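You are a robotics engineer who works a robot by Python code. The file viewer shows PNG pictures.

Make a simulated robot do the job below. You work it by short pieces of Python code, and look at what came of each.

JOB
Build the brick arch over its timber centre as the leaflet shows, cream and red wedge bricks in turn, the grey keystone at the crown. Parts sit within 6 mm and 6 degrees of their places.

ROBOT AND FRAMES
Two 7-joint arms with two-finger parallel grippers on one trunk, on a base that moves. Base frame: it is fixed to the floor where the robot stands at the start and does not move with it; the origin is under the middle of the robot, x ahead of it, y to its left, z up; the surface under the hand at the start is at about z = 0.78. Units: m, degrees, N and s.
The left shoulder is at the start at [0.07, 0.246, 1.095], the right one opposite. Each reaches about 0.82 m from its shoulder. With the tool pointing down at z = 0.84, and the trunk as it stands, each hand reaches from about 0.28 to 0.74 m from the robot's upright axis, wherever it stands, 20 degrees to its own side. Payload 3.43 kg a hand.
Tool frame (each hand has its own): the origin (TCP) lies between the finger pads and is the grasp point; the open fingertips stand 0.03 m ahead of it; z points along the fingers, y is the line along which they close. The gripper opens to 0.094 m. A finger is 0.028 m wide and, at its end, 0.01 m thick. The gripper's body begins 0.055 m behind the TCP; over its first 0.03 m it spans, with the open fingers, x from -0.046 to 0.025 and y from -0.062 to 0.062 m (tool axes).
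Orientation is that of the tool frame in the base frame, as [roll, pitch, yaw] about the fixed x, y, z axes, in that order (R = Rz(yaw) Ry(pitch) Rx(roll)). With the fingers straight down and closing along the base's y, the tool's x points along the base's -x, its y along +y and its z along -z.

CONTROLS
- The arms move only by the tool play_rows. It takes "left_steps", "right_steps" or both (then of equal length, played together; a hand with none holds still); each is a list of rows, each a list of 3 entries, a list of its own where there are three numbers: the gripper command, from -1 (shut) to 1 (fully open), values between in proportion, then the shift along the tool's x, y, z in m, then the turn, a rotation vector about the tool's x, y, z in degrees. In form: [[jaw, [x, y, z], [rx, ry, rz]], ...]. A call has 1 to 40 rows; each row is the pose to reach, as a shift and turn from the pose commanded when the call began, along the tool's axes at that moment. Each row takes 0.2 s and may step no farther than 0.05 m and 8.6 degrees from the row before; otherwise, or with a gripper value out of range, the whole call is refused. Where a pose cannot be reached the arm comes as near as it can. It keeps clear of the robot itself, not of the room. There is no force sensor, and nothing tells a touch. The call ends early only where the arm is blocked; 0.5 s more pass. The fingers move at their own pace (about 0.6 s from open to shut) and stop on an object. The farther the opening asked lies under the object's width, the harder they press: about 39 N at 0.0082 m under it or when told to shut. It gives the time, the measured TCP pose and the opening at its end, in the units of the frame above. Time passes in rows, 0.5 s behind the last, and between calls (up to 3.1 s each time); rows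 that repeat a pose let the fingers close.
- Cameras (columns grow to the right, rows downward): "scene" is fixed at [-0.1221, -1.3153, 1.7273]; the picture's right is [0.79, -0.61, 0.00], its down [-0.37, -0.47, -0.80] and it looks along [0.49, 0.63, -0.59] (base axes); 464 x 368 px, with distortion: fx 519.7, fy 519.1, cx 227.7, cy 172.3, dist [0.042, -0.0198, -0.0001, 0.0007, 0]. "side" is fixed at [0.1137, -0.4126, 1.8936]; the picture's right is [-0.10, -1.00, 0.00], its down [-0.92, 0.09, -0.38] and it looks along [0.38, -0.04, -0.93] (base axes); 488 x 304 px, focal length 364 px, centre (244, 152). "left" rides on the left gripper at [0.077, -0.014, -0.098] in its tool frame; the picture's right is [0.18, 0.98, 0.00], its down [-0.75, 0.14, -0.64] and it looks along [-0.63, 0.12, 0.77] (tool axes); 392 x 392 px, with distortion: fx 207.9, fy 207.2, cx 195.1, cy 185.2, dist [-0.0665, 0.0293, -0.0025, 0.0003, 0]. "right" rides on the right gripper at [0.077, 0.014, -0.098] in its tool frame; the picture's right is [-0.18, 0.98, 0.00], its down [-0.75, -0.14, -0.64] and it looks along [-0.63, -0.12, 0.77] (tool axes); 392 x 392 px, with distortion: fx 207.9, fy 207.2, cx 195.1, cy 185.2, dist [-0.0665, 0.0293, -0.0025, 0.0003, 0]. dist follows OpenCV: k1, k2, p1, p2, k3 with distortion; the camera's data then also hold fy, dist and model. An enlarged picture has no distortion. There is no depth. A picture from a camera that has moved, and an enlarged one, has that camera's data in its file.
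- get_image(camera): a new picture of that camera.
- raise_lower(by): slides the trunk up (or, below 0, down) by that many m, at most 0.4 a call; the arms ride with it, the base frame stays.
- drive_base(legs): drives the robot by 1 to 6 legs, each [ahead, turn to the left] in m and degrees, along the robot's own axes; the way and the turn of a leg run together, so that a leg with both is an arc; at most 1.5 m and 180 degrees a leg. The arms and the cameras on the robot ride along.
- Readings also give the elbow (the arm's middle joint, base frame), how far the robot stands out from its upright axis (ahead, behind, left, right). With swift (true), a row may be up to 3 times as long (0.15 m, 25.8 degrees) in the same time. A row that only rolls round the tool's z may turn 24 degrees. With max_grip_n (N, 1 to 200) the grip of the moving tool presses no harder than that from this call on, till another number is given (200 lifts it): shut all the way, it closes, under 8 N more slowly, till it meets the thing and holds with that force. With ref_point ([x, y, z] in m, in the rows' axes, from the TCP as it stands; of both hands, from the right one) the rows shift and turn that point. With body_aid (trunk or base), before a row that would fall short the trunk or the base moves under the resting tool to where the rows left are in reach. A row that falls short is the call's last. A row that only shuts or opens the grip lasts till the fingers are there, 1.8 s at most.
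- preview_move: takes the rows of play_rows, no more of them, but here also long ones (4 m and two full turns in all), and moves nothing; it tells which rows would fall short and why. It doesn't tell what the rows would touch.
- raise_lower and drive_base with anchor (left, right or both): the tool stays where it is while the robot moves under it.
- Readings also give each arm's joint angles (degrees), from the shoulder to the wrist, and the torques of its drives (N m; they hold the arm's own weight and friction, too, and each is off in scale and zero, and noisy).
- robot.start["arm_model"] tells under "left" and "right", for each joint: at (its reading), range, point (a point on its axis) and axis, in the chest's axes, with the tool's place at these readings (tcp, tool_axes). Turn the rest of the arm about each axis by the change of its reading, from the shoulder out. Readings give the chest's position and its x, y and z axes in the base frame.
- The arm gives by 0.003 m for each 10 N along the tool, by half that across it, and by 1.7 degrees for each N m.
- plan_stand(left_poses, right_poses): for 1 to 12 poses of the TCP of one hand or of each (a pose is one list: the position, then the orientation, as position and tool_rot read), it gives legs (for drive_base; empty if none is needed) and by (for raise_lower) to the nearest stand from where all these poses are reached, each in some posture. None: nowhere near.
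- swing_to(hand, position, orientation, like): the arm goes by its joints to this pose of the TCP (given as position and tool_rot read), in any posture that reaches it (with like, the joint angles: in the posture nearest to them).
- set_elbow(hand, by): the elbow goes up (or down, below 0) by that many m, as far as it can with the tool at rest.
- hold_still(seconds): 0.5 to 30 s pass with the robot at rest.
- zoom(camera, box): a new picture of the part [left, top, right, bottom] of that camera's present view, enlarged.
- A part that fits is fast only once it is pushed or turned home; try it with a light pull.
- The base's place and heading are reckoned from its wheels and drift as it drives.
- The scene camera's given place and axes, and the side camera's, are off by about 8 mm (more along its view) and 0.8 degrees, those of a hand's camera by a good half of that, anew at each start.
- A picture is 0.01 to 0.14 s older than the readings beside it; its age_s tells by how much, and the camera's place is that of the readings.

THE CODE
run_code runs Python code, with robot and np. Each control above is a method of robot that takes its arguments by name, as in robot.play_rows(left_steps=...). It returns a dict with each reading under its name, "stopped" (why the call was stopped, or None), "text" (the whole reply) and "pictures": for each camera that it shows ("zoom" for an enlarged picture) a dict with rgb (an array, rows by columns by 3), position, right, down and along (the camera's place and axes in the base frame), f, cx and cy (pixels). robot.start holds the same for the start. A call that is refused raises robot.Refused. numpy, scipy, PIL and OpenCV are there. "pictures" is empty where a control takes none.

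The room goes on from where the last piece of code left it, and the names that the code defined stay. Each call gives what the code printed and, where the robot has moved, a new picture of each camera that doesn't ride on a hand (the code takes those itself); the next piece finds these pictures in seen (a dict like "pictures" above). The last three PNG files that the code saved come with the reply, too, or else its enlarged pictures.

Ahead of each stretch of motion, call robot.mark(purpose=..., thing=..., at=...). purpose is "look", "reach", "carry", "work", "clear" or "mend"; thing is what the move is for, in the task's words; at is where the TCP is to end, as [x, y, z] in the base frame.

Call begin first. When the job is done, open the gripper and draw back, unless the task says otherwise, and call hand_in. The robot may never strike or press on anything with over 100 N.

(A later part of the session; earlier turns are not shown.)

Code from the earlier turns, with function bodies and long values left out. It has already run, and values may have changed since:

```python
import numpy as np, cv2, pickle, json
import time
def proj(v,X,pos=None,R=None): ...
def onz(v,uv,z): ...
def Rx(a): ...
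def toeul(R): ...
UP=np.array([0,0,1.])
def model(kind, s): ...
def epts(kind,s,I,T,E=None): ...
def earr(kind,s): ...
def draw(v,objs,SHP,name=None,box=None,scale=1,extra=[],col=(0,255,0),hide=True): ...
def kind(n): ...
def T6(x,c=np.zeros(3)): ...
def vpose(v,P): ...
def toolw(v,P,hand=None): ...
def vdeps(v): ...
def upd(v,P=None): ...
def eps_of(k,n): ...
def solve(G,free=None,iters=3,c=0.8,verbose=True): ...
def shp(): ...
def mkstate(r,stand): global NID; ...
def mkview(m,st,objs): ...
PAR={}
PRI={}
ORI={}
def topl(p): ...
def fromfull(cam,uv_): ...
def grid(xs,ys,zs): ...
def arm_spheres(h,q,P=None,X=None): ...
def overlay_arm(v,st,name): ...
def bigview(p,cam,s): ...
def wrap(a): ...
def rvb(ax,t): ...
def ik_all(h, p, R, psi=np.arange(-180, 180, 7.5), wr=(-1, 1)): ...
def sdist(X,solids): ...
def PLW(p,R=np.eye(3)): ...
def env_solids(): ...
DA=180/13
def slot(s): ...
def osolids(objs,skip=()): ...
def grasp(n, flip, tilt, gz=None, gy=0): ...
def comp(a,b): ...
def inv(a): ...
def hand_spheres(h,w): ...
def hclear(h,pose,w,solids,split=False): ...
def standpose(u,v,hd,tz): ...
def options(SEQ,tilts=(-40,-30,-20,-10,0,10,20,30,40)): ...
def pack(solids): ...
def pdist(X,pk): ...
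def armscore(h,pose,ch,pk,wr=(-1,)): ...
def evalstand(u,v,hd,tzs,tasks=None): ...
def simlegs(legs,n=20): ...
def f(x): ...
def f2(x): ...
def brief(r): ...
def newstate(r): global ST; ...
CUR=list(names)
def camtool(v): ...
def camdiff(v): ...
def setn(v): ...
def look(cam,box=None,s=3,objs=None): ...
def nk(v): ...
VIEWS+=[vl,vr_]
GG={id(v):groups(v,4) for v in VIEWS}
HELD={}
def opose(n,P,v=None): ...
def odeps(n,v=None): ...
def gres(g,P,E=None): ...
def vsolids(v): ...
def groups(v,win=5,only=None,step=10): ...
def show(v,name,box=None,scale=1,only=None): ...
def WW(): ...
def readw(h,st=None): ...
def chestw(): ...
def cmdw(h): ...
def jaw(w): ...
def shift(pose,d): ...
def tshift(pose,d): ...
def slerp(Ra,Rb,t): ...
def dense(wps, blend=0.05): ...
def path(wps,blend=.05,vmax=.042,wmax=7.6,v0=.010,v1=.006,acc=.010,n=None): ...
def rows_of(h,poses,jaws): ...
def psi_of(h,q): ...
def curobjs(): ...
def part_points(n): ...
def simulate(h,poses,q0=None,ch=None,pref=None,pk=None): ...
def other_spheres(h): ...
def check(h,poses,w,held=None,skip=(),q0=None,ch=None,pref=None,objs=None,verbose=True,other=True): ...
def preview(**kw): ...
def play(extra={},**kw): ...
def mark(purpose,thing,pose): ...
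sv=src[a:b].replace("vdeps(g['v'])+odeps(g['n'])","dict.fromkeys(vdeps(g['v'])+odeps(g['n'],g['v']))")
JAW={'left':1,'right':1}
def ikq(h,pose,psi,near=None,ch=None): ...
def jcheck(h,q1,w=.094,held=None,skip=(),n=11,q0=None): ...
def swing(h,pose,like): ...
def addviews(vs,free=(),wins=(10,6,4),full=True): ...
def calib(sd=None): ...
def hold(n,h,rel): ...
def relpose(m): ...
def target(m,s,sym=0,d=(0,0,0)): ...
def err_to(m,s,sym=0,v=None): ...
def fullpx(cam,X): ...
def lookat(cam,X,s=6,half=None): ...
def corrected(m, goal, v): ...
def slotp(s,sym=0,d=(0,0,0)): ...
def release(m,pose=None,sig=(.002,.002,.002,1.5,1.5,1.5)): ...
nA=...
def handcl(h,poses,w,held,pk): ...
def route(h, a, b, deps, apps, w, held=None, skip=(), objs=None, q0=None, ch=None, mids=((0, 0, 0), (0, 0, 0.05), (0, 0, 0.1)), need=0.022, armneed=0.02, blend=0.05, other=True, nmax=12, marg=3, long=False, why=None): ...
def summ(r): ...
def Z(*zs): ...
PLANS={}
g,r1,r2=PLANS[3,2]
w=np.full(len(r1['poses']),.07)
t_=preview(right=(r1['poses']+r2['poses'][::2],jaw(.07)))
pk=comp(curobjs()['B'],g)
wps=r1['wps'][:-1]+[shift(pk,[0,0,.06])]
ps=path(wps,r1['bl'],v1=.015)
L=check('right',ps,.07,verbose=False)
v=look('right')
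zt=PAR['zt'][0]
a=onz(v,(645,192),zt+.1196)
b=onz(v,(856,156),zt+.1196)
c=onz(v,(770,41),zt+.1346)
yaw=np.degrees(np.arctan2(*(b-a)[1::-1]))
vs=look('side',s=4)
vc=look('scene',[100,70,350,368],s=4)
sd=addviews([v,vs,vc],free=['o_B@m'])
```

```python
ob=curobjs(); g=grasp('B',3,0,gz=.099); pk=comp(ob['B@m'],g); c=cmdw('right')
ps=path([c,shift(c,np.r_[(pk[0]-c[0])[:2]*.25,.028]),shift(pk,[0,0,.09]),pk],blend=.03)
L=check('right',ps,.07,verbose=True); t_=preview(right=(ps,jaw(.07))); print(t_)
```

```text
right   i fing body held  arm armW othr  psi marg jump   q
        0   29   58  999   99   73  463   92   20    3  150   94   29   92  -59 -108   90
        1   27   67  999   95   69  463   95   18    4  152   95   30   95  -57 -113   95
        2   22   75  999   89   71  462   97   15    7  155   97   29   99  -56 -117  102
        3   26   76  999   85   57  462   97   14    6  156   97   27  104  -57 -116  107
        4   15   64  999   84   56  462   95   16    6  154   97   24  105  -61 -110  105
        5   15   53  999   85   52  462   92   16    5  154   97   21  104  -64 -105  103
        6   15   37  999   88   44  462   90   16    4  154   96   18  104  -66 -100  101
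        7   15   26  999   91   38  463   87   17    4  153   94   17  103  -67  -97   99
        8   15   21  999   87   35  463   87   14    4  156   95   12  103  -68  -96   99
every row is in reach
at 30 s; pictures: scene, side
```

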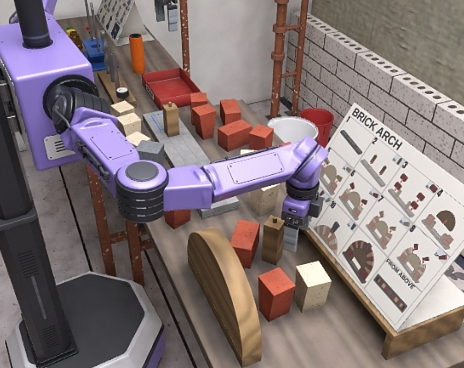

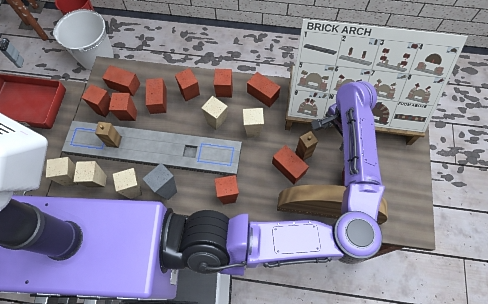

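```python
ps=path([c,shift(c,np.r_[(pk[0]-c[0])[:2]*.25,.028]),shift(pk,[0,0,.09]),pk],blend=.03,n=11)
mark('reach','the second timber post',pk)
play(right=(ps+[pk,pk],[jaw(.07)]*(len(ps)+1)+[-1]))
m=hold('B@m','right',inv(g))
v=look('right'); addviews([v],free=['o_'+m],full=False); print(m,PAR['o_'+m]); show(v,'a1.png')
why=[]; hv=target(m,'pR',2,[0,0,.026])
r2=route('right',cmdw('right'),hv,Z(.07,.1,.13,.16),Z(.05,.09,.13),.044,held=(m,relpose(m)),why=why); print(why,summ(r2),toeul(hv[1]))
check('right',r2['poses'],.044,held=(m,relpose(m)),verbose=2); print(preview(right=(r2['poses'],-1)))
```

```text
right t 34.0 stop None err mm [0.1 0.9 0.7] deg [-0.12  0.17 -0.12] w 0.0438 psi 84 q [143.3, 91.9, 23.6, 103.1, -66.8, -93.0, 98.1] chest z 1.1582
n 283 med 0.315 inl 0.908
B@m@h [-0.0004  0.0011  0.0988 -0.7691 -0.1298  0.0135]
['limit', 'ik'] n17 len0.52 arm95/43 oth359 marg15 jump14 psi61 q[119, 37, 51, 122, -59, -74, 100] [-179.2309   -0.1299  166.1979]
right   i fing body held  arm armW othr  psi marg jump   q
        0   23   41    9   95   43  463   86   24    3  146   93   24  104  -66  -96   99
        2   40   64   20   98   56  463   91   30    8  140   95   37  105  -60 -107  104
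        4   68   91   34  105   95  463   94   15   14  155   93   28  113  -53 -115  110
        6   64  104   31  148   92  462   84   23    6  144   82   35  121  -53 -104  107
        8   61  134   30  189   81  458   74   18    7  137   69   40  126  -53  -93  104
       10   59  113   48  197  119  410   66   18    7  130   54   47  126  -52  -84  102
       12   72  106   53  194  150  367   61   20    6  127   42   51  124  -51  -79  100
       13   62   92   39  180  149  359   61   21    3  123   39   53  123  -54  -77  100
       14   59   76   23  164  144  361   61   21    3  121   38   52  123  -56  -76  100
       16   60   60    6  148  138  365   61   22    1  119   37   51  122  -59  -74  100
every row is in reach
at 34 s; pictures: scene, side, a1.png
```

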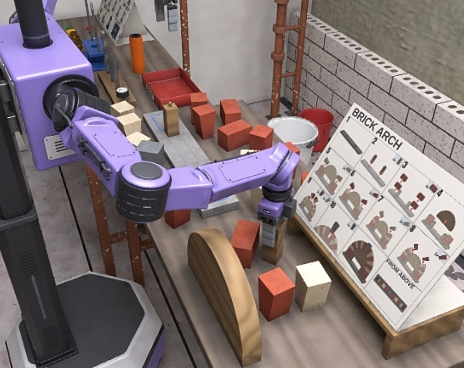

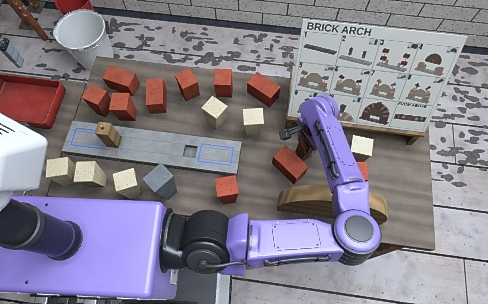

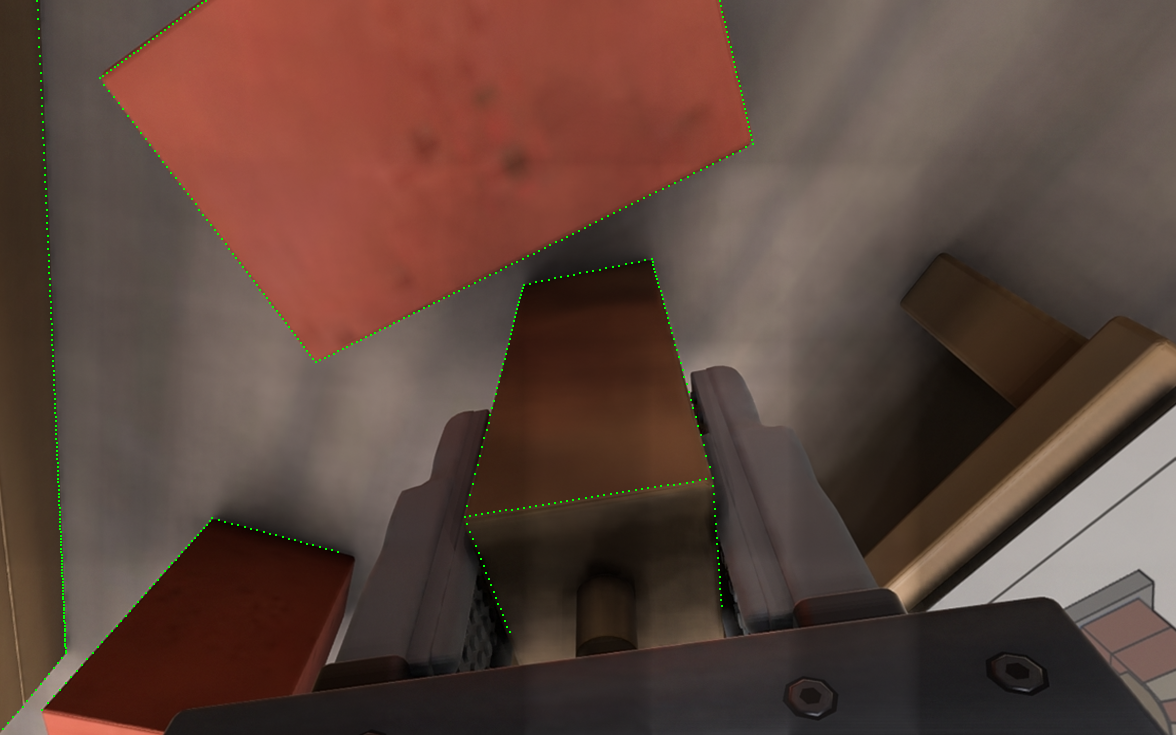

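```python
lib=r'''
def rehold(m):
    m2=m+'x'; HELD[m2]=HELD[m]; ORI[m2]=ORI[m]; PAR['o_'+m2]=PAR['o_'+m].copy(); PRI['o_'+m2]=(PAR['o_'+m].copy(),np.array([.002,.001,.001,.6,1.,.6])); CUR[CUR.index(m)]=m2; return m2
def survey(m,s,sym,fixed=('side','scene'),full=False,free=(),name='a1.png',wins=(10,6,4)):
    h=HELD[m]; v=look(h); X=opose(m,PAR)[0]+opose(m,PAR)[1][:,2]*.04
    ws=[lookat(c,X,6,(60,40) if c=='side' else (50,50)) for c in fixed]
    addviews([v],free=['o_'+m]+list(free),full=False,wins=wins); e0=err_to(m,s,sym,v)
    if ws:
        for w_ in ws: GG[id(w_)]=groups(w_,4); VIEWS.append(w_)
        sd=solve(sum([GG[id(x)] for x in [v]+ws],[]),free=[nk(v),'o_'+m]+list(free),iters=2,verbose=False)
    if full: calib(solve(sum(GG.values(),[]),iters=2))
    print('hand only',*e0,'| all',*err_to(m,s,sym,v),'| in hand',PAR['o_'+m])
    if name: show(v,name)
    return v,ws
'''
open('lib12.py','a').write(lib); exec(lib)
mark('carry','the second timber post to its socket',target(m,'pR',2))
play(right=(r2['poses'],-1))
m=rehold(m); v,ws=survey(m,'pR',2,full=True)
```

```text
right t 38.0 stop None err mm [ 0.2 -0.1  0. ] deg [-0.12 -0.23 -0.12] w 0.0438 psi 61 q [119.0, 37.6, 51.9, 122.4, -59.1, -74.2, 100.9] chest z 1.1547
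n 359 med 0.276 inl 0.947
n 12149 med 0.201 inl 0.961
cam_left [-0.0018  0.0007  0.0025  0.059  -0.0239 -0.0283] [0.001  0.0009 0.001  0.051  0.0603 0.0653]
cam_right [-0.0031 -0.0049 -0.0017 -0.499  -0.2663  0.138 ] [0.0007 0.0005 0.0008 0.0372 0.0421 0.0551]
W1 [ 0.0017 -0.0045 -0.0001 -0.0312 -0.0035 -0.3263] [0.0007 0.0007 0.0005 0.0303 0.0365 0.0486]
zt [0.7805] [0.0009]
o_PL [  0.605   -0.1549 -13.8152] [0.0009 0.0009 0.0666]
hand only [-0.17  1.71 27.05] [ 0.04 -0.44  0.04] | all [-0.21  1.72 27.28] [ 0.03 -0.42 -0.06] | in hand [-0.0007  0.0011  0.0983 -0.8438 -0.3462 -0.0573]
at 38 s; pictures: scene, side, a1.png
```

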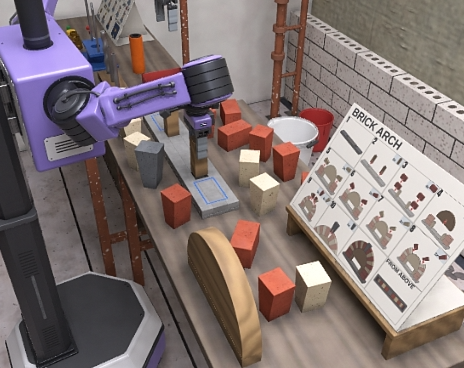

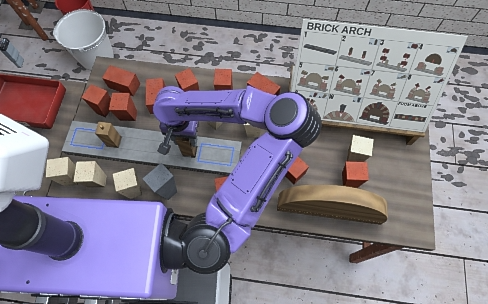

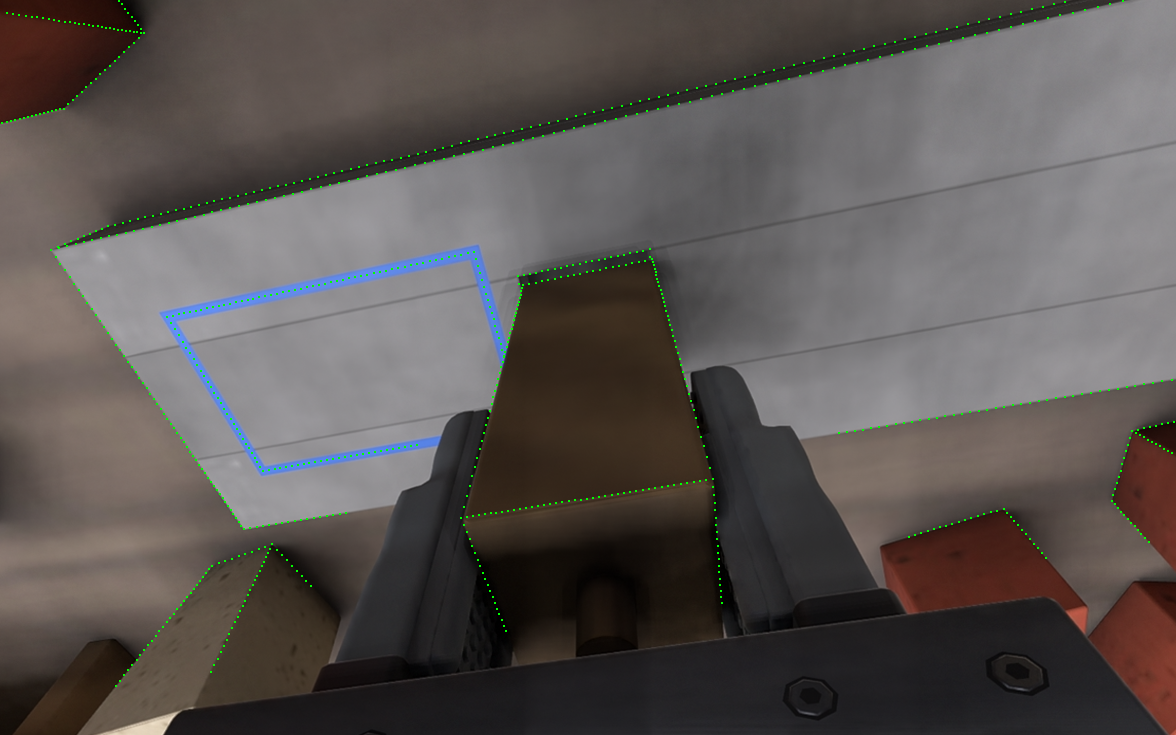

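```python
fin=corrected(m,slotp('pR',2),v)
play(right=([shift(fin,[0,0,z]) for z in(.0255,.0235,.0215,.019,.0165)],-1))
v=look('right',[60,30,330,200]); addviews([v],wins=(5,4),full=False); e=err_to(m,'pR',2,v); print(e); show(v,'a1.png')
if e[0][2]<18 and max(abs(e[0][:2]))<1.3:
    fin=corrected(m,slotp('pR',2,[0,0,-.0005]),v)
    play(right=(path([cmdw('right'),fin],v0=.005,v1=.003,acc=.003),-1))
    v=look('right',[60,30,330,200]); addviews([v],wins=(5,4),full=False); e=err_to(m,'pR',2,v); print(e)
```

```text
right t 39.5 stop None err mm [1.8 0.7 0.6] deg [ 0.09  0.11 -0.18] w 0.0438 psi 61 q [117.7, 37.5, 51.2, 121.4, -59.7, -73.1, 99.6] chest z 1.1547
n 177 med 0.245 inl 0.96
(array([ 0.67,  0.23, 16.8 ]), array([ 0.16,  0.33, -0.  ]))
right t 40.9 stop None err mm [0.3 1.5 1. ] deg [ 0.33 -0.02  0.12] w 0.0438 psi 62 q [115.2, 36.9, 50.7, 121.2, -63.7, -71.6, 100.7] chest z 1.1547
n 144 med 0.364 inl 0.931
(array([-0.46,  0.65,  0.81]), array([ 0.13, -0.15,  0.24]))
at 41 s; pictures: scene, side, a1.png
```

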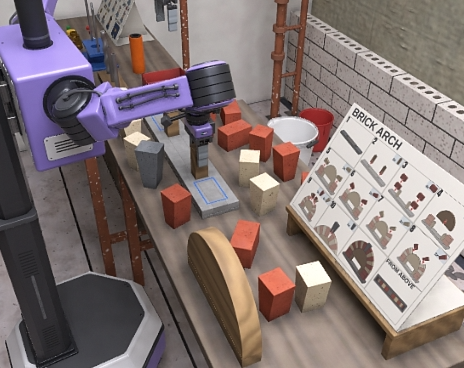

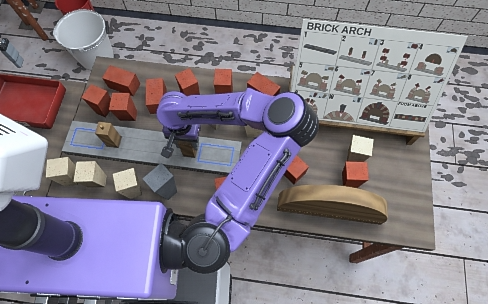

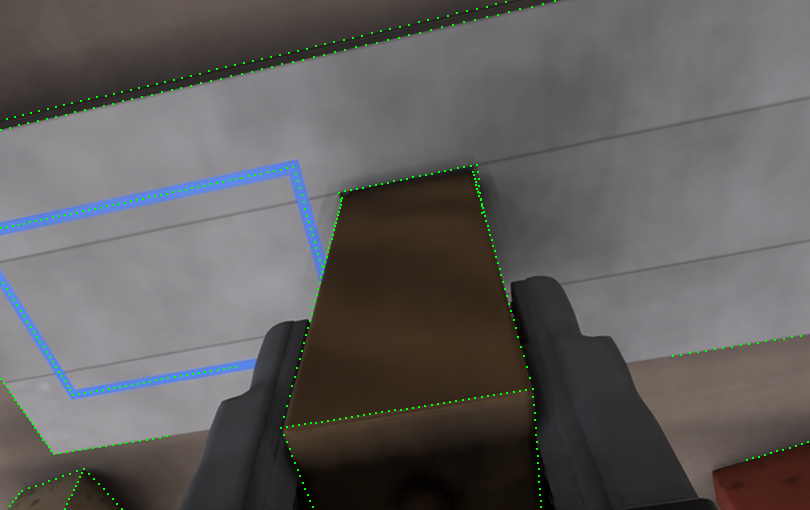

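```python
c=cmdw('right'); up=shift(c,[0,0,.085]); p5=path([c,up],v1=.02)
mark('clear','the second timber post',up)
play(right=([c]+p5,jaw(.07)))
nB=release(m,slotp('pR',2))
v=look('right'); addviews([v],free=['o_'+nB],full=False); print(err_to(nB,'pR',2))
lib=r'''
def appr(s):
    # hover offset and approach offsets (world) for a slot
    pR=opose('PL',PAR)[1]
    if s[0] in 'bc' or s[0]=='k': return np.array([0,0,{'b':.006,'c':.021,'k':.03}[s[0]]]),Z(.04,.07,.1,.14)
    R=slot(s)[1]; sg={'L':1,'R':-1}[s[-1]]; rad=R[:,2]; tan=-sg*R[:,1]; k=int(s[1])
    hv=rad*.004+tan*.005 if k<6 else rad*.008+tan*.003
    if k<=4: ap=[[rad*.02+tan*.035],[rad*.03+tan*.06],[rad*.05+tan*.04],[rad*.07+tan*.07],[rad*.04+tan*.04+UP*.08,rad*.015+tan*.025]]
    elif k==5: ap=[[rad*.04+tan*.03],[rad*.07+tan*.035],[rad*.11+tan*.04]]
    else: ap=[[rad*.07+tan*.012],[rad*.11+tan*.015],[rad*.13+tan*.015]]
    return hv,ap
def plan_task(n,s,h,tilts=(0,),flips=(0,2),syms=(0,2),gz=None,gy=0,w=.072,a=None,q0=None,ch=None,objs=None,other=True,rdeps=([],),rapps=None,cdeps=None,mids=None,verbose=True,longs=(False,),**kw):
    ob=objs or curobjs(); a=a or cmdw(h); sol=osolids(ob,[n])+env_solids(); own=osolids({n:ob[n]}); out=[]; hv,ap=appr(s); pk_=pack(sol); chh=ch or chestw()
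    if mids: kw['mids']=mids
    for fl in flips:
        for tl in tilts:
            g=grasp(n,fl,tl,gz,gy(fl,tl) if callable(gy) else gy); pk=comp(ob[n],g); f,b=hclear(h,pk,w,sol,1); b=min(b,hclear(h,pk,w,own,1)[1]+.005)
            if f<.002 or b<.008: continue
            if armscore(h,pk,chh,pk_)[0]==0: continue
            good=[]
            for sym in syms:
                pl=comp(slotp(s,sym),g); f2,b2=hclear(h,pl,w,sol,1)
                if f2>.002 and b2>.008 and armscore(h,pl,chh,pk_)[0]>0: good.append((sym,f2,b2))
            if not good: continue
            why=[]; ax=-pk[1][:,2]; ra=rapps or ([[ax*d] for d in(.07,.1,.14)]+[[UP*d] for d in(.1,.14,.2)]+[[ax*.06+UP*d,ax*.06] for d in(.08,.16)])
            for lg in longs:
                r1=route(h,a,pk,rdeps,ra,w,objs=ob,q0=q0,ch=ch,other=other,why=why,long=lg,**kw)
                if r1: break
            if r1 is None:
                if verbose: print(fl,tl,'no reach',{x:why.count(x) for x in why})
                continue
            for sym,f2,b2 in good:
                why=[]; hp=comp(slotp(s,sym,hv),g)
                for lg in longs:
                    r2=route(h,pk,hp,cdeps or Z(.06,.09,.12,.15,.2,.26),ap,.06,held=(n,inv(g)),skip=[n],objs=ob,q0=r1['q'],ch=ch,other=other,why=why,long=lg,**kw)
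                    if r2: break
                if r2 is None:
                    if verbose: print(fl,tl,sym,'no carry',{x:why.count(x) for x in why})
                    continue
                o=dict(n=n,s=s,h=h,fl=fl,tl=tl,sym=sym,g=g,r1=r1,r2=r2,w=w,cl=(f,b,f2,b2),cost=len(r1['poses'])+len(r2['poses'])); out.append(o)
    out.sort(key=lambda o:o['cost'])
    if verbose:
        for i,o in enumerate(out[:8]): print('#%d fl%d tilt%d sym%d'%(i,o['fl'],o['tl'],o['sym']),(np.array(o['cl'])*1000).round(),'\n     R',summ(o['r1']),'\n     C',summ(o['r2']))
    return out
'''
open('lib13.py','w').write(lib); exec(lib)
t=time.time(); OP=plan_task('P4','b1R','right',tilts=(0,),gz=.043); print(time.time()-t)
```

```text
right t 42.8 stop None err mm [0.2 0.5 0.9] deg [ 0.33 -0.02  0.12] w 0.0699 psi 62 q [126.0, 40.0, 55.0, 123.2, -48.4, -81.2, 99.7] chest z 1.1544
n 444 med 0.299 inl 0.975
(array([-0.55,  0.66,  0.94]), array([ 0.29, -0.18,  0.3 ]))
2 0 no reach {'hand': 12, 'limit': 1, 'arm': 5, 'ik': 6}
#0 fl0 tilt0 sym2 [13. 10. 13. 18.] 
     R n17 len0.52 arm51/7 oth359 marg15 jump16 psi87 q[129, 100, 30, 116, -79, -89, 1] 
     C n12 len0.34 arm51/9 oth442 marg15 jump10 psi69 q[112, 55, 47, 125, -73, -74, 2]
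#1 fl0 tilt0 sym0 [13. 10. 13. 18.] 
     R n17 len0.52 arm51/7 oth359 marg15 jump16 psi87 q[129, 100, 30, 116, -79, -89, 1] 
     C n26 len0.37 arm51/9 oth419 marg5 jump19 psi29 q[137, 23, 16, 125, -56, -35, 163]
4.426586389541626
at 43 s; pictures: scene, side, 347_zoom.png, 348_zoom.png, 349_zoom.png
```

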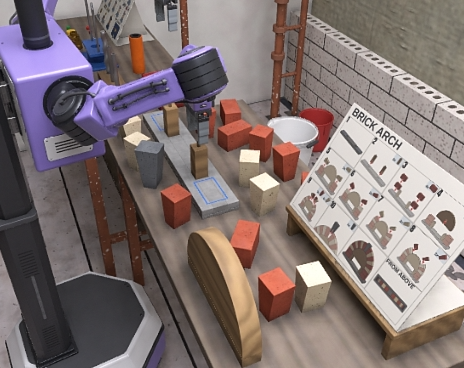

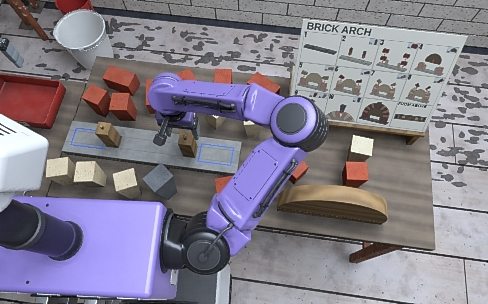

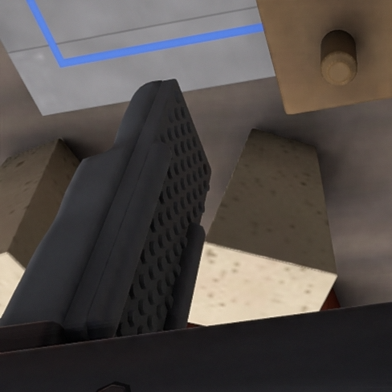

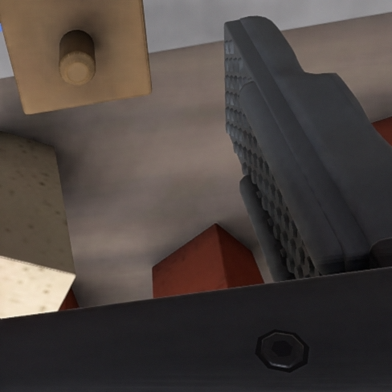

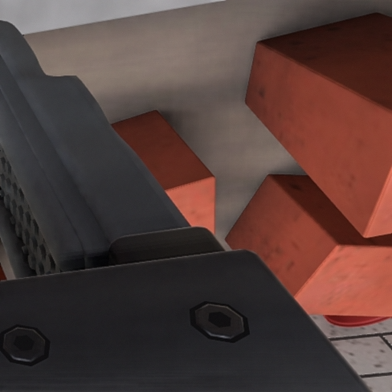

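```python
ob=curobjs(); g=grasp('P4',0,0,.043); pk=comp(ob['P4'],g)
for dz in(.10,.14):
  for ps_ in(30,45,55):
    print(dz,ps_,ikq('right',shift(pk,[0,0,dz]),ps_))
q1=ikq('right',shift(pk,[0,0,.13]),40); jcheck('right',q1,w=.072)
r1=route('right',shift(pk,[0,0,.13]),pk,[[]],Z(.05),.072,q0=q1); print(summ(r1))
r2=route('right',pk,comp(slotp('b1R',2,[0,0,.006]),g),Z(.06,.09,.12),Z(.04,.07),.06,held=('P4',inv(g)),skip=['P4'],q0=r1['q']); print(summ(r2))
```

```text
0.1 30 [169.2747  40.5421 -25.446  121.2637 -38.3622 -46.5591 -28.5085]
0.1 45 None
0.1 55 None
0.14 30 None
0.14 45 None
0.14 55 None
Traceback (most recent call last):
  File "code50", line 6, in <module>
    q1=ikq('right',shift(pk,[0,0,.13]),40); jcheck('right',q1,w=.072)
                                            ~~~~~~^^^^^^^^^^^^^^^^^^^
TypeError: unsupported operand type(s) for -: 'NoneType' and 'float'
at 43 s; pictures: none, as the robot has not moved
```

```python
t=time.time(); OP=plan_task('P2','b1L','left',tilts=(-20,-10,0,10,20),gz=.046,w=.072); print(time.time()-t)
```

```text
2 10 0 no carry {'hand': 58, 'limit': 12}
#0 fl0 tilt0 sym2 [16.  8. 16. 22.] 
     R n17 len0.50 arm89/80 oth66 marg19 jump7 psi54 q[92, -4, 52, 48, -39, -76, 73] 
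     C n20 len0.52 arm81/81 oth59 marg16 jump9 psi22 q[136, 15, 14, 117, -39, -33, 136]
#1 fl0 tilt-20 sym0 [14.  8. 14. 33.] 
     R n17 len0.50 arm51/51 oth40 marg23 jump7 psi49 q[100, 0, 47, 70, -71, -57, 95] 
     C n23 len0.52 arm58/58 oth40 marg23 jump10 psi79 q[94, 65, 66, 115, -62, -68, -33]
#2 fl0 tilt-10 sym0 [15. 10. 15. 31.] 
     R n17 len0.50 arm65/63 oth49 marg22 jump7 psi51 q[97, -1, 50, 61, -54, -65, 82] 
     C n23 len0.52 arm69/68 oth58 marg23 jump9 psi82 q[91, 62, 71, 117, -69, -78, -20]
#3 fl0 tilt0 sym0 [16.  8. 16. 20.] 
     R n17 len0.50 arm89/80 oth66 marg19 jump7 psi54 q[92, -4, 52, 48, -39, -76, 73] 
     C n23 len0.52 arm81/81 oth67 marg20 jump9 psi84 q[87, 58, 76, 117, -72, -91, -8]
#4 fl2 tilt10 sym2 [15.  9. 15.  9.] 
     R n30 len0.50 arm65/65 oth59 marg28 jump7 psi71 q[88, 5, 67, 61, -69, -76, -93] 
     C n20 len0.52 arm68/68 oth64 marg24 jump10 psi57 q[117, 39, 41, 116, -67, -74, -6]
14.389404535293579
at 43 s; pictures: none, as the robot has not moved
```

```python
lib=r'''
def fitq(v,names=None):
    out={}
    for g in GG[id(v)]:
        if names is None or g['n'] in names: r=abs(gres(g,PAR)); out[g['n']]=(len(r),round(float(np.median(r)),2))
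    return out
def pregrasp(o,thing,back=.065,scale=.6,blend=None):
    h=o['h']; wps=list(o['r1']['wps']); pk=wps[-1]; d=wps[-2][0]-pk[0]; L=np.linalg.norm(d); bl=o['r1']['bl']
    wps[0]=cmdw(h)
    if L>back+.012: wps[-1]=shift(pk,d/L*back)
    else: wps=wps[:-1]; bl=bl[:-1]
    ps=path(wps,bl if len(bl) else .05,v1=.012); Lc=check(h,ps,o['w'],verbose=False); print('min clear',Lc[:,1:7].min(0).round(),'psi',Lc[-1,7].round())
    j0=JAW[h] if JAW[h]>-1 else jaw(o['w']); js=np.interp(np.arange(len(ps)),[0,4],[j0,jaw(o['w'])])
    t_=preview(**{h:(ps,js)})
    if not t_.startswith('every'): print(t_); return None
    mark('reach',thing,pk); r=play(**{h:(ps,js)})
    v=look(h); addviews([v],full=False); print(fitq(v)); show(v,'a1.png',scale=scale); return v
def grab(o,thing,v=None,scale=.6):
    h=o['h']; n=o['n']; pk=comp(opose(n,PAR),o['g']); c=cmdw(h); goal=pk
    if v is not None: e=toolw(v,PAR); goal=(pk[0]+(c[0]-e[0])*.7,pk[1])
    ps=path([c,goal]); Lc=check(h,ps,o['w'],verbose=False); print('min clear',Lc[:,1:7].min(0).round())
    t_=preview(**{h:(ps,jaw(o['w']))})
    if not t_.startswith('every'): print(t_); return None
    mark('reach',thing,pk); r=play(**{h:(ps+[goal,goal],[jaw(o['w'])]*(len(ps)+1)+[-1])})
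    m=hold(n,h,inv(o['g'])); v=look(h); addviews([v],free=['o_'+m],full=False); print(m,'in hand',(PAR['o_'+m][:3]-PRI['o_'+m][0][:3])*1000,PAR['o_'+m][3:],fitq(v,[m])); show(v,'a2.png',scale=scale); return m
def plan_carry(m,s,sym,cdeps=None,**kw):
    h=HELD[m]; hv,ap=appr(s); why=[]
    r2=route(h,cmdw(h),target(m,s,sym,hv),cdeps or Z(.06,.09,.12,.15,.2,.26),kw.pop('apps',ap),.06,held=(m,relpose(m)),why=why,**kw)
    if r2 is None: print('no carry',{x:why.count(x) for x in why}); return None
    t_=preview(**{h:(r2['poses'],-1)}); print(summ(r2),'clear',r2['L'][:,1:7].min(0).round(),[topl(w[0]).round(3).tolist() for w in r2['wps']],t_); r2['ok']=t_.startswith('every'); return r2
'''
open('lib13.py','a').write(lib); exec(lib)
OP=plan_task('P2','b1L','left',tilts=(0,),flips=(0,),syms=(2,),gz=.05,w=.074); o=OP[0]
v=pregrasp(o,'the first pier brick of the left pier')
```

```text
#0 fl0 tilt0 sym2 [17.  8. 20. 26.] 
     R n17 len0.49 arm91/85 oth65 marg19 jump7 psi51 q[94, -4, 50, 48, -37, -75, 72] 
     C n20 len0.52 arm85/85 oth59 marg15 jump9 psi19 q[137, 13, 13, 117, -34, -32, 133]
min clear [ 17.  71. 999. 125. 125.  63.] psi 51.0
left t 46.3 stop None err mm [ 0.5  0.4 -1.3] deg [ 0.07 -0.11 -0.34] w 0.0742 psi 54 q [100.6, -0.6, 54.6, 54.3, -35.7, -81.7, 76.2] chest z 1.1548
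n 412 med 0.587 inl 0.934
{'P1': (55, 0.25), 'P2': (146, 0.62), 'R1': (15, 0.39), 'R2': (124, 0.85), 'R3': (72, 0.61), 'PL': (1, 0.8)}
at 46 s; pictures: scene, side, a1.png
```

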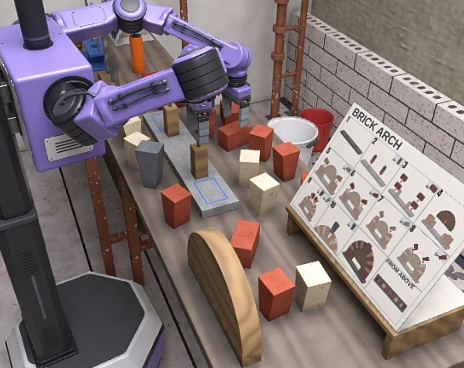

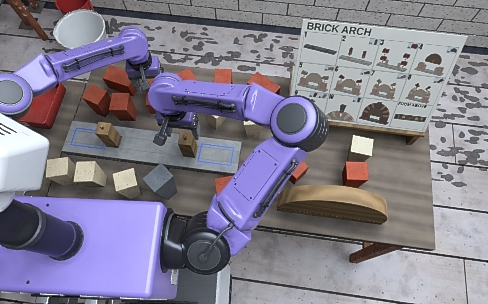

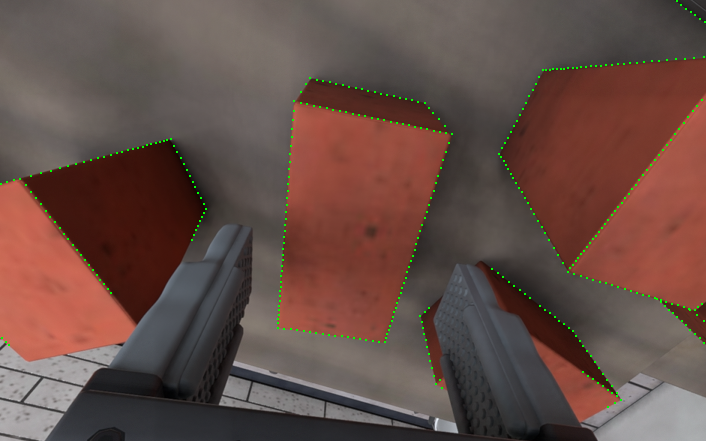

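```python
calib(solve(sum(GG.values(),[]),iters=2))
m=grab(o,'the first pier brick of the left pier',v)
r2=plan_carry(m,'b1L',o['sym'])
```

```text
n 13327 med 0.211 inl 0.961
cam_left [-0.0019  0.0005  0.0026  0.0577 -0.0022 -0.0359] [0.0008 0.0008 0.0009 0.0462 0.0527 0.0601]
cam_right [-0.0031 -0.0049 -0.0015 -0.4913 -0.2701  0.1434] [0.0006 0.0005 0.0008 0.0351 0.0406 0.0528]
W1 [ 0.0017 -0.0046 -0.0001 -0.0353  0.0007 -0.3258] [0.0006 0.0006 0.0005 0.0295 0.0352 0.0468]
zt [0.7804] [0.0008]
o_PL [  0.605   -0.155  -13.8157] [0.0009 0.0008 0.0642]
min clear [  9.   9. 999.  91.  85.  70.]
left t 48.8 stop None err mm [ 0.7  1.8 -0.5] deg [-0.04 -0.1  -0.11] w 0.0602 psi 53 q [93.1, -4.0, 50.9, 48.3, -38.0, -75.6, 72.4] chest z 1.1547
n 296 med 0.535 inl 0.929
P2@h in hand [ 0.2446  0.5097 -1.2928] [-0.2171 -0.0952 -0.0732] {'P2@h': (150, 0.73)}
n20 len0.52 arm83/83 oth59 marg16 jump9 psi20 q[136, 14, 14, 117, -36, -33, 134] clear [18. 16.  6. 83. 83. 59.] [[0.184, 0.024, 0.051], [0.184, 0.024, 0.141], [0.093, 0.117, 0.233], [0.002, 0.209, 0.226], [0.002, 0.209, 0.086]] every row is in reach
at 49 s; pictures: scene, side, a2.png
```

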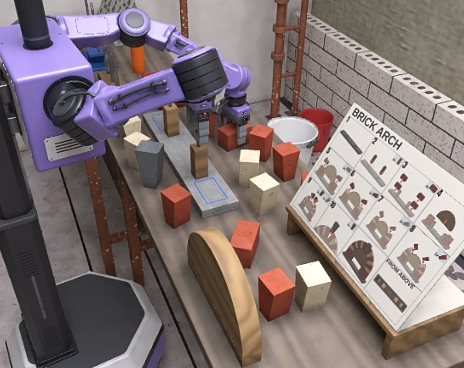

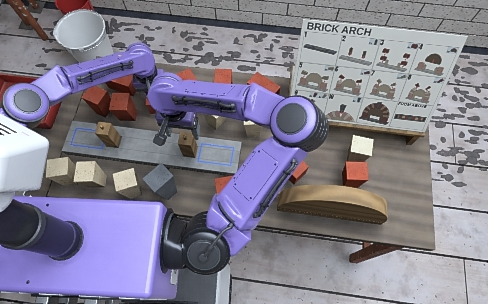

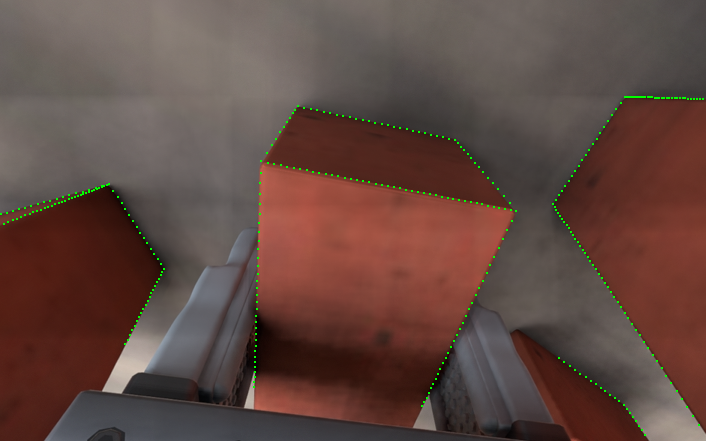

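```python
lib=r'''
def carry(m,s,sym,r2,thing,**kw):
    h=HELD[m]; mark('carry',thing,target(m,s,sym)); play(**{h:(r2['poses'],-1)})
    m=rehold(m); v,ws=survey(m,s,sym,name=None,**kw); show(v,'a1.png',scale=.7); return m,v,ws
'''
open('lib13.py','a').write(lib); exec(lib)
m,v,ws=carry(m,'b1L',o['sym'],r2,'the first pier brick to the left mark',full=True)
```

```text
left t 54.0 stop None err mm [1.6 0.9 0.9] deg [-0.18 -0.15 -0.14] w 0.0602 psi 35 q [132.2, 27.3, 21.5, 117.4, -53.6, -43.9, 150.2] chest z 1.1558
n 444 med 0.812 inl 0.682
n 14501 med 0.222 inl 0.954
cam_left [-0.0019  0.0002  0.0028  0.0411 -0.0372 -0.0527] [0.0005 0.0005 0.0007 0.041  0.044  0.0533]
cam_right [-0.0031 -0.0049 -0.0015 -0.4911 -0.2804  0.1446] [0.0005 0.0004 0.0006 0.0339 0.0387 0.0484]
W1 [ 0.0017 -0.0047 -0.0001 -0.0292  0.0123 -0.3208] [0.0006 0.0006 0.0005 0.0278 0.0324 0.0454]
zt [0.7804] [0.0007]
o_PL [  0.605   -0.1551 -13.8125] [0.0007 0.0007 0.0603]
hand only [1.5  0.95 5.97] [-0.03 -0.18 -0.13] | all [1.42 0.9  6.1 ] [-0.03 -0.27 -0.13] | in hand [ 0.0002  0.0003  0.0488 -0.0753 -0.1618 -0.0452]
at 54 s; pictures: scene, side, a1.png
```

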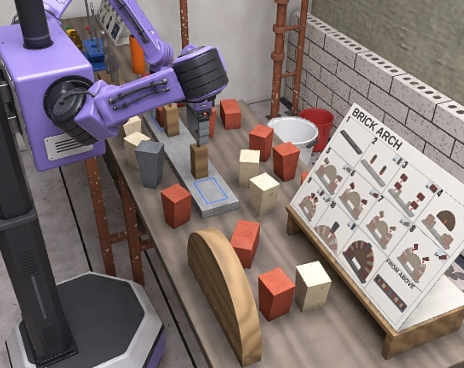

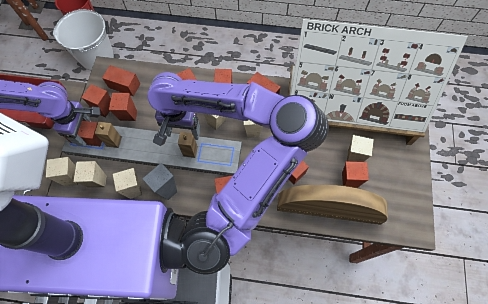

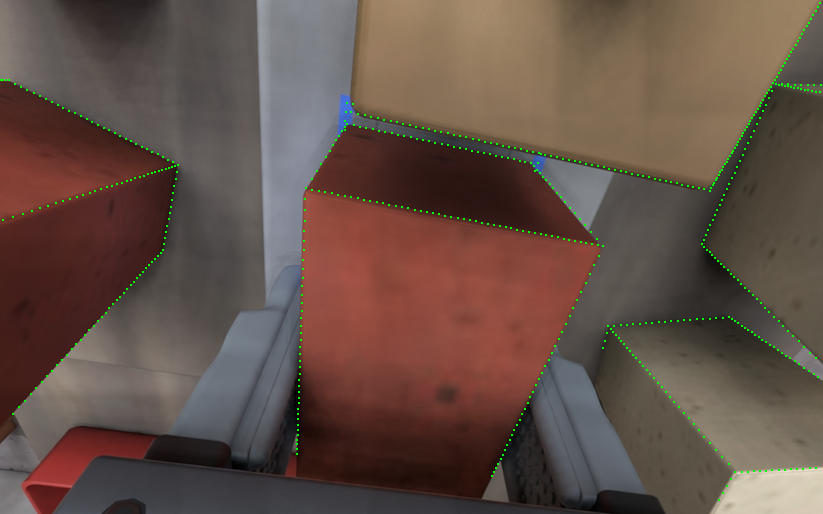

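```python
lib=r'''
def setdown(m,goal,v,via=None,n=None):
    h=HELD[m]; fin=corrected(m,goal,v); c=cmdw(h)
    wps=[c,fin] if via is None else [c]+[shift(fin,d) for d in via]+[fin]
    ps=path(wps,blend=.004,v0=.004,v1=.002,acc=.002,n=n); play(**{h:(ps,-1)})
    v=look(h); addviews([v],wins=(6,4),full=False); return v
def letgo(m,s,sym,thing,v,d,w=.074,dwell=1):
    h=HELD[m]; c=cmdw(h); pose=opose(m,PAR,v); wps=[c]+[shift(c,x) for x in d]; ps=path(wps,blend=.03,v0=.008,v1=.02)
    L=check(h,ps,w,verbose=False,skip=()); print('min clear',L[:,1:7].min(0).round())
    t_=preview(**{h:([c]*dwell+ps,jaw(w))})
    if not t_.startswith('every'): print(t_); return None
    mark('clear',thing,wps[-1]); play(**{h:([c]*dwell+ps,jaw(w))})
    n=release(m,pose); v=look(h); X=pose[0]+pose[1][:,2]*.04
    ws=[lookat(c,X,6,(60,40) if c=='side' else (50,50)) for c in('side','scene')]
    addviews([v]+ws,free=['o_'+n],full=False,wins=(8,5,4)); PLACED[s]=(n,sym); print(n,s,*err_to(n,s,sym),[fitq(x,[n]) for x in[v]+ws]); show(v,'a2.png',scale=.6); return n
'''
open('lib13.py','a').write(lib); exec(lib)
PLACED={'pL':(nA,1),'pR':(nB,2)}
v=setdown(m,slotp('b1L',o['sym'],[0,0,-.0003]),v); e=err_to(m,'b1L',o['sym'],v); print(e)
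if abs(e[0]).max()<1.5:
    n=letgo(m,'b1L',o['sym'],'the first pier brick',v,[[0,0,.065]])
    OP=plan_task('P1','b2L','left',tilts=(-20,-10,0,10,20),gz=.05,w=.074,rdeps=([],[UP*.04]))
```

```text
left t 54.9 stop None err mm [ 0.9  0.9 -0.2] deg [ 0.21 -0.11 -0.46] w 0.0602 psi 35 q [131.3, 26.5, 21.3, 117.1, -53.9, -43.3, 150.3] chest z 1.1558
n 369 med 0.793 inl 0.699
(array([-0.82,  0.55,  0.38]), array([ 0.29,  0.07, -0.26]))
min clear [ 25.  31. 999.  84.  84. 165.]
left t 57.3 stop None err mm [-0.6 -0.8  1.1] deg [ 0.09 -0.18  0.24] w 0.0742 psi 39 q [141.1, 31.0, 23.7, 120.1, -44.9, -54.1, 149.7] chest z 1.1549
n 1028 med 0.412 inl 0.919
P2@s b1L [-0.68  0.31  0.38] [-0.   -0.01 -0.26] [{'P2@s': (145, 0.64)}, {'P2@s': (41, 0.21)}, {}]
2 -10 no reach {'hand': 10, 'limit': 12}
2 0 no reach {'hand': 13, 'limit': 12}
2 10 no reach {'hand': 15, 'jump': 3, 'limit': 9}
#0 fl0 tilt-20 sym2 [18. 12. 18. 46.] 
     R n13 len0.35 arm82/82 oth141 marg17 jump13 psi31 q[95, -6, 31, 40, -35, -77, 132] 
     C n14 len0.39 arm91/91 oth123 marg12 jump12 psi19 q[144, 8, 22, 118, -40, -57, 159]
#1 fl0 tilt-10 sym2 [19. 17. 18. 52.] 
     R n13 len0.35 arm90/90 oth148 marg23 jump13 psi39 q[94, 0, 38, 41, -33, -76, 125] 
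     C n14 len0.39 arm99/99 oth137 marg12 jump14 psi36 q[140, 26, 27, 119, -48, -62, 160]
#2 fl0 tilt0 sym2 [20. 16. 19. 55.] 
     R n13 len0.35 arm93/93 oth155 marg24 jump14 psi39 q[94, 2, 37, 39, -22, -75, 116] 
     C n14 len0.39 arm102/102 oth156 marg23 jump13 psi39 q[142, 31, 24, 120, -44, -55, 149]
#3 fl0 tilt10 sym2 [19. 14. 18. 66.] 
     R n13 len0.35 arm90/90 oth159 marg25 jump14 psi46 q[90, 6, 45, 34, -17, -79, 110] 
     C n14 len0.39 arm99/97 oth176 marg24 jump15 psi46 q[141, 41, 24, 120, -41, -53, 140]
#4 fl0 tilt-20 sym0 [18. 12. 18. 64.] 
     R n13 len0.35 arm82/82 oth141 marg17 jump13 psi31 q[95, -6, 31, 40, -35, -77, 132] 
     C n29 len0.39 arm91/91 oth135 marg18 jump9 psi74 q[118, 64, 51, 118, -50, -70, -33]
#5 fl0 tilt-10 sym0 [19. 17. 18. 61.] 
     R n13 len0.35 arm90/90 oth148 marg23 jump13 psi39 q[94, 0, 38, 41, -33, -76, 125] 
     C n29 len0.39 arm100/100 oth148 marg23 jump8 psi76 q[112, 62, 60, 120, -57, -80, -20]
#6 fl0 tilt0 sym0 [20. 16. 19. 55.] 
     R n13 len0.35 arm93/93 oth155 marg24 jump14 psi39 q[94, 2, 37, 39, -22, -75, 116] 
     C n29 len0.39 arm103/103 oth165 marg24 jump7 psi74 q[113, 56, 59, 120, -59, -88, -10]
#7 fl0 tilt10 sym0 [19. 14. 18. 48.] 
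     R n13 len0.35 arm90/90 oth159 marg25 jump14 psi46 q[90, 6, 45, 34, -17, -79, 110] 
     C n29 len0.39 arm100/98 oth181 marg24 jump6 psi76 q[106, 52, 66, 119, -60, -101, 2]
at 57 s; pictures: scene, side, a2.png
```

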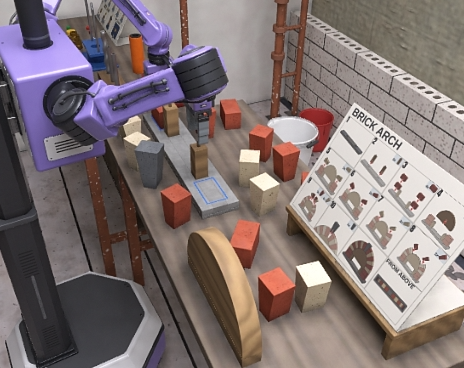

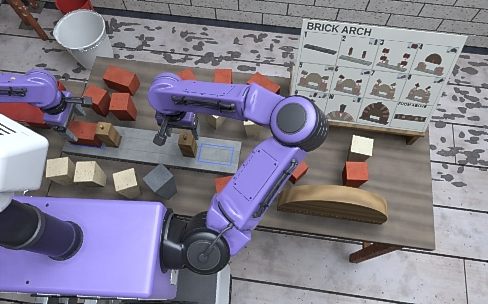

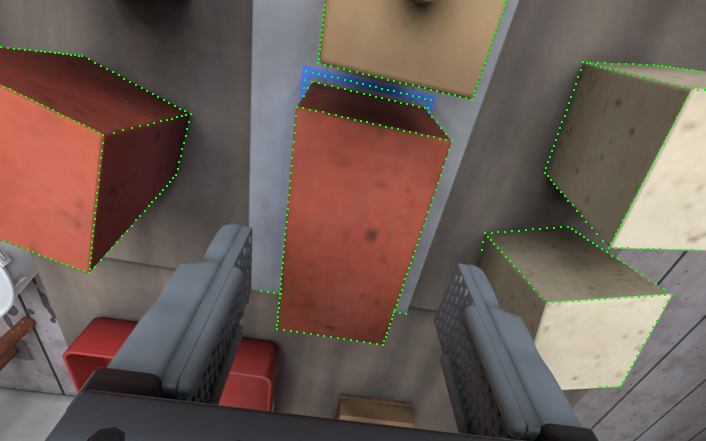

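```python
lib=r'''
def bevel(g):
    n=g['n']; kd=kind(n); v=g['v']
    if kd in('PL','CB'): g['O']=None; g['ws']=np.ones(len(g['I'])); return g
    E=model(kd,PAR['s_'+kd])[0]; p,R=opose(n,PAR,v); upd(v); c=R.T@(v['pos']-p)
    n1=np.array([e[2] for e in E])[g['I']]; n2=np.array([e[3] for e in E])[g['I']]; X=epts(kd,PAR['s_'+kd],g['I'],g['T']); d=c-X; d/=np.linalg.norm(d,axis=1)[:,None]
    f1=(n1*d).sum(1); f2=(n2*d).sum(1); sw=f2>f1; a=np.where(sw[:,None],n2,n1); b=np.where(sw[:,None],n1,n2)
    inner=np.minimum(f1,f2)>0
    g['O']=np.where(inner[:,None],-(a+b)/2,np.where((f1+f2>0)[:,None],-a,-b)); g['ws']=np.where(inner,.35,1.)
    g['ws']=g['ws']/(1+(v['f']/np.linalg.norm(c-X,axis=1)*.00012/.6)**2); return g
_groups0=groups
def groups(v,win=5,only=None,step=10): return [bevel(g) for g in _groups0(v,win,only,step)]
def gres(g,P,E=None):
    v=g['v']; n=g['n']; pos,R=vpose(v,P); p,oR=opose(n,P,v)
    if E is None: E=earr(kind(n),P['s_'+kind(n)])
    X=epts(None,None,g['I'],g['T'],E)
    if g['O'] is not None: X=X+g['O']*P['bev'][0]
    return ((proj(v,X@oR.T+p,pos,R)-g['U'])*g['N']).sum(1)
def odeps(n,v=None):
    d=['o_'+n,'s_'+kind(n),'bev']+(['zt'] if len(PAR['o_'+n])==3 else [])
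    if n in HELD: d+=['W%d'%v['st']['stand'],'n%d%s'%(v['st']['id'],HELD[n])]
    return d
'''
open('lib14.py','w').write(lib); exec(lib)
sv2=sv.replace("*g.get('w',1)","*g['ws']"); exec(sv2); open('lib14.py','a').write(sv2)
PAR['bev']=np.array([.0005]); PRI['bev']=(np.array([.0005]),np.array([.001]))
for gs in GG.values():
    for g_ in gs: bevel(g_)
t=time.time(); sd=solve(sum(GG.values(),[]),iters=4); print(time.time()-t)
for k in PAR:
    if k[0] in 'sb': print(k,(PAR[k]*1000).round(2),(sd[k]*1000).round(2))
calib(sd)
for s,(n,sym) in PLACED.items(): print(s,*err_to(n,s,sym),sd['o_'+n][:3]*1000)
show(v,'a1.png',scale=.3);
```

```text
n 15898 med 0.237 inl 0.937
4.159531593322754
s_wedge [37.68 62.24 55.48 99.33] [0.06 0.05 0.04 0.06]
s_key [ 37.38  69.23  55.55 129.3 ] [0.15 0.1  0.11 0.12]
s_pier [99.54 55.43 64.31] [0.07 0.05 0.07]
s_post [ 39.49 119.32] [0.04 0.1 ]
s_PL [569.99 110.07  29.82 126.05  41.5   18.   210.08 104.27  60.3 ] [0.22 0.06 0.05 0.05 0.04 5.   0.08 0.07 0.06]
s_CB [158.47  43.52  30.23 157.76] [0.09 0.03 0.13 0.1 ]
bev [0.31] [0.08]
cam_left [-0.0021  0.0002  0.0025  0.0505 -0.0389 -0.0382] [0.0004 0.0004 0.0006 0.0408 0.043  0.0514]
cam_right [-0.0033 -0.0049 -0.0017 -0.484  -0.2712  0.1497] [0.0004 0.0004 0.0006 0.0346 0.0402 0.0475]
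W1 [ 0.0017 -0.0046 -0.0001 -0.0227 -0.0001 -0.3177] [0.0006 0.0006 0.0004 0.0277 0.0323 0.0449]
zt [0.7805] [0.0007]
o_PL [  0.6052  -0.1551 -13.8156] [0.0006 0.0006 0.0587]
pL [-0.51 -0.96  0.28] [ 0.15 -0.03 -0.21] [0.7022 0.6872 0.6983]
pR [-0.17  0.24  0.15] [ 0.13 -0.16  0.01] [0.8597 0.7954 0.704 ]
b1L [-0.68  0.38  0.38] [ 0.01 -0.06 -0.19] [0.7116 0.6623 0.7193]
at 57 s; pictures: a1.png
```

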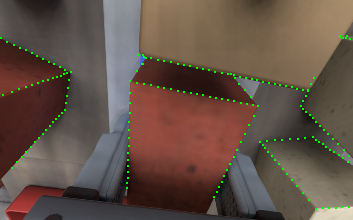

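```python
lib=r'''
SPR=.160; APO=.160
def slot(s):
    k=s[0]; sg={'L':1,'R':-1}.get(s[-1],0)
    if k=='p': return PLW([0,sg*.126,.0102])
    if k=='b': return PLW([0,sg*.210,.0303+.065*(int(s[1])-1)])
    if k=='c': return PLW([0,0,.1298])
    th=90 if k=='k' else (int(s[1])-.5)*DA
    R=Rx(-sg*(90-th)); return PLW(np.array([0,0,SPR])+APO*R[:,2],R)
'''
open('lib14.py','a').write(lib); exec(lib)
OP=plan_task('P1','b2L','left',tilts=(0,),flips=(0,),syms=(2,),gz=.05,w=.074,rdeps=([],[UP*.04])); o=OP[0]
print([topl(w[0]).round(3) for w in o['r1']['wps']])
v=pregrasp(o,'the second pier brick of the left pier')
```

```text
#0 fl0 tilt0 sym2 [20. 16. 20. 56.] 
     R n13 len0.35 arm93/93 oth155 marg24 jump14 psi39 q[94, 2, 37, 39, -22, -75, 116] 
     C n14 len0.39 arm102/102 oth154 marg23 jump15 psi39 q[142, 31, 24, 120, -44, -55, 149]
[array([0.001, 0.208, 0.144]), array([0.115, 0.184, 0.198]), array([0.229, 0.159, 0.151]), array([0.229, 0.159, 0.051])]
min clear [ 20.  58. 999. 140. 140. 155.] psi 39.0
left t 60.0 stop None err mm [ 1.5 -0.1 -1.2] deg [-0.11  0.04  0.07] w 0.0742 psi 41 q [101.8, 5.6, 40.6, 45.8, -22.1, -80.0, 119.9] chest z 1.1551
n 394 med 0.526 inl 0.799
{'P1': (147, 0.39), 'P2@s': (12, 0.15), 'R1': (109, 0.73), 'R2': (116, 0.43), 'PL': (10, 0.42)}
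at 60 s; pictures: scene, side, a1.png
```

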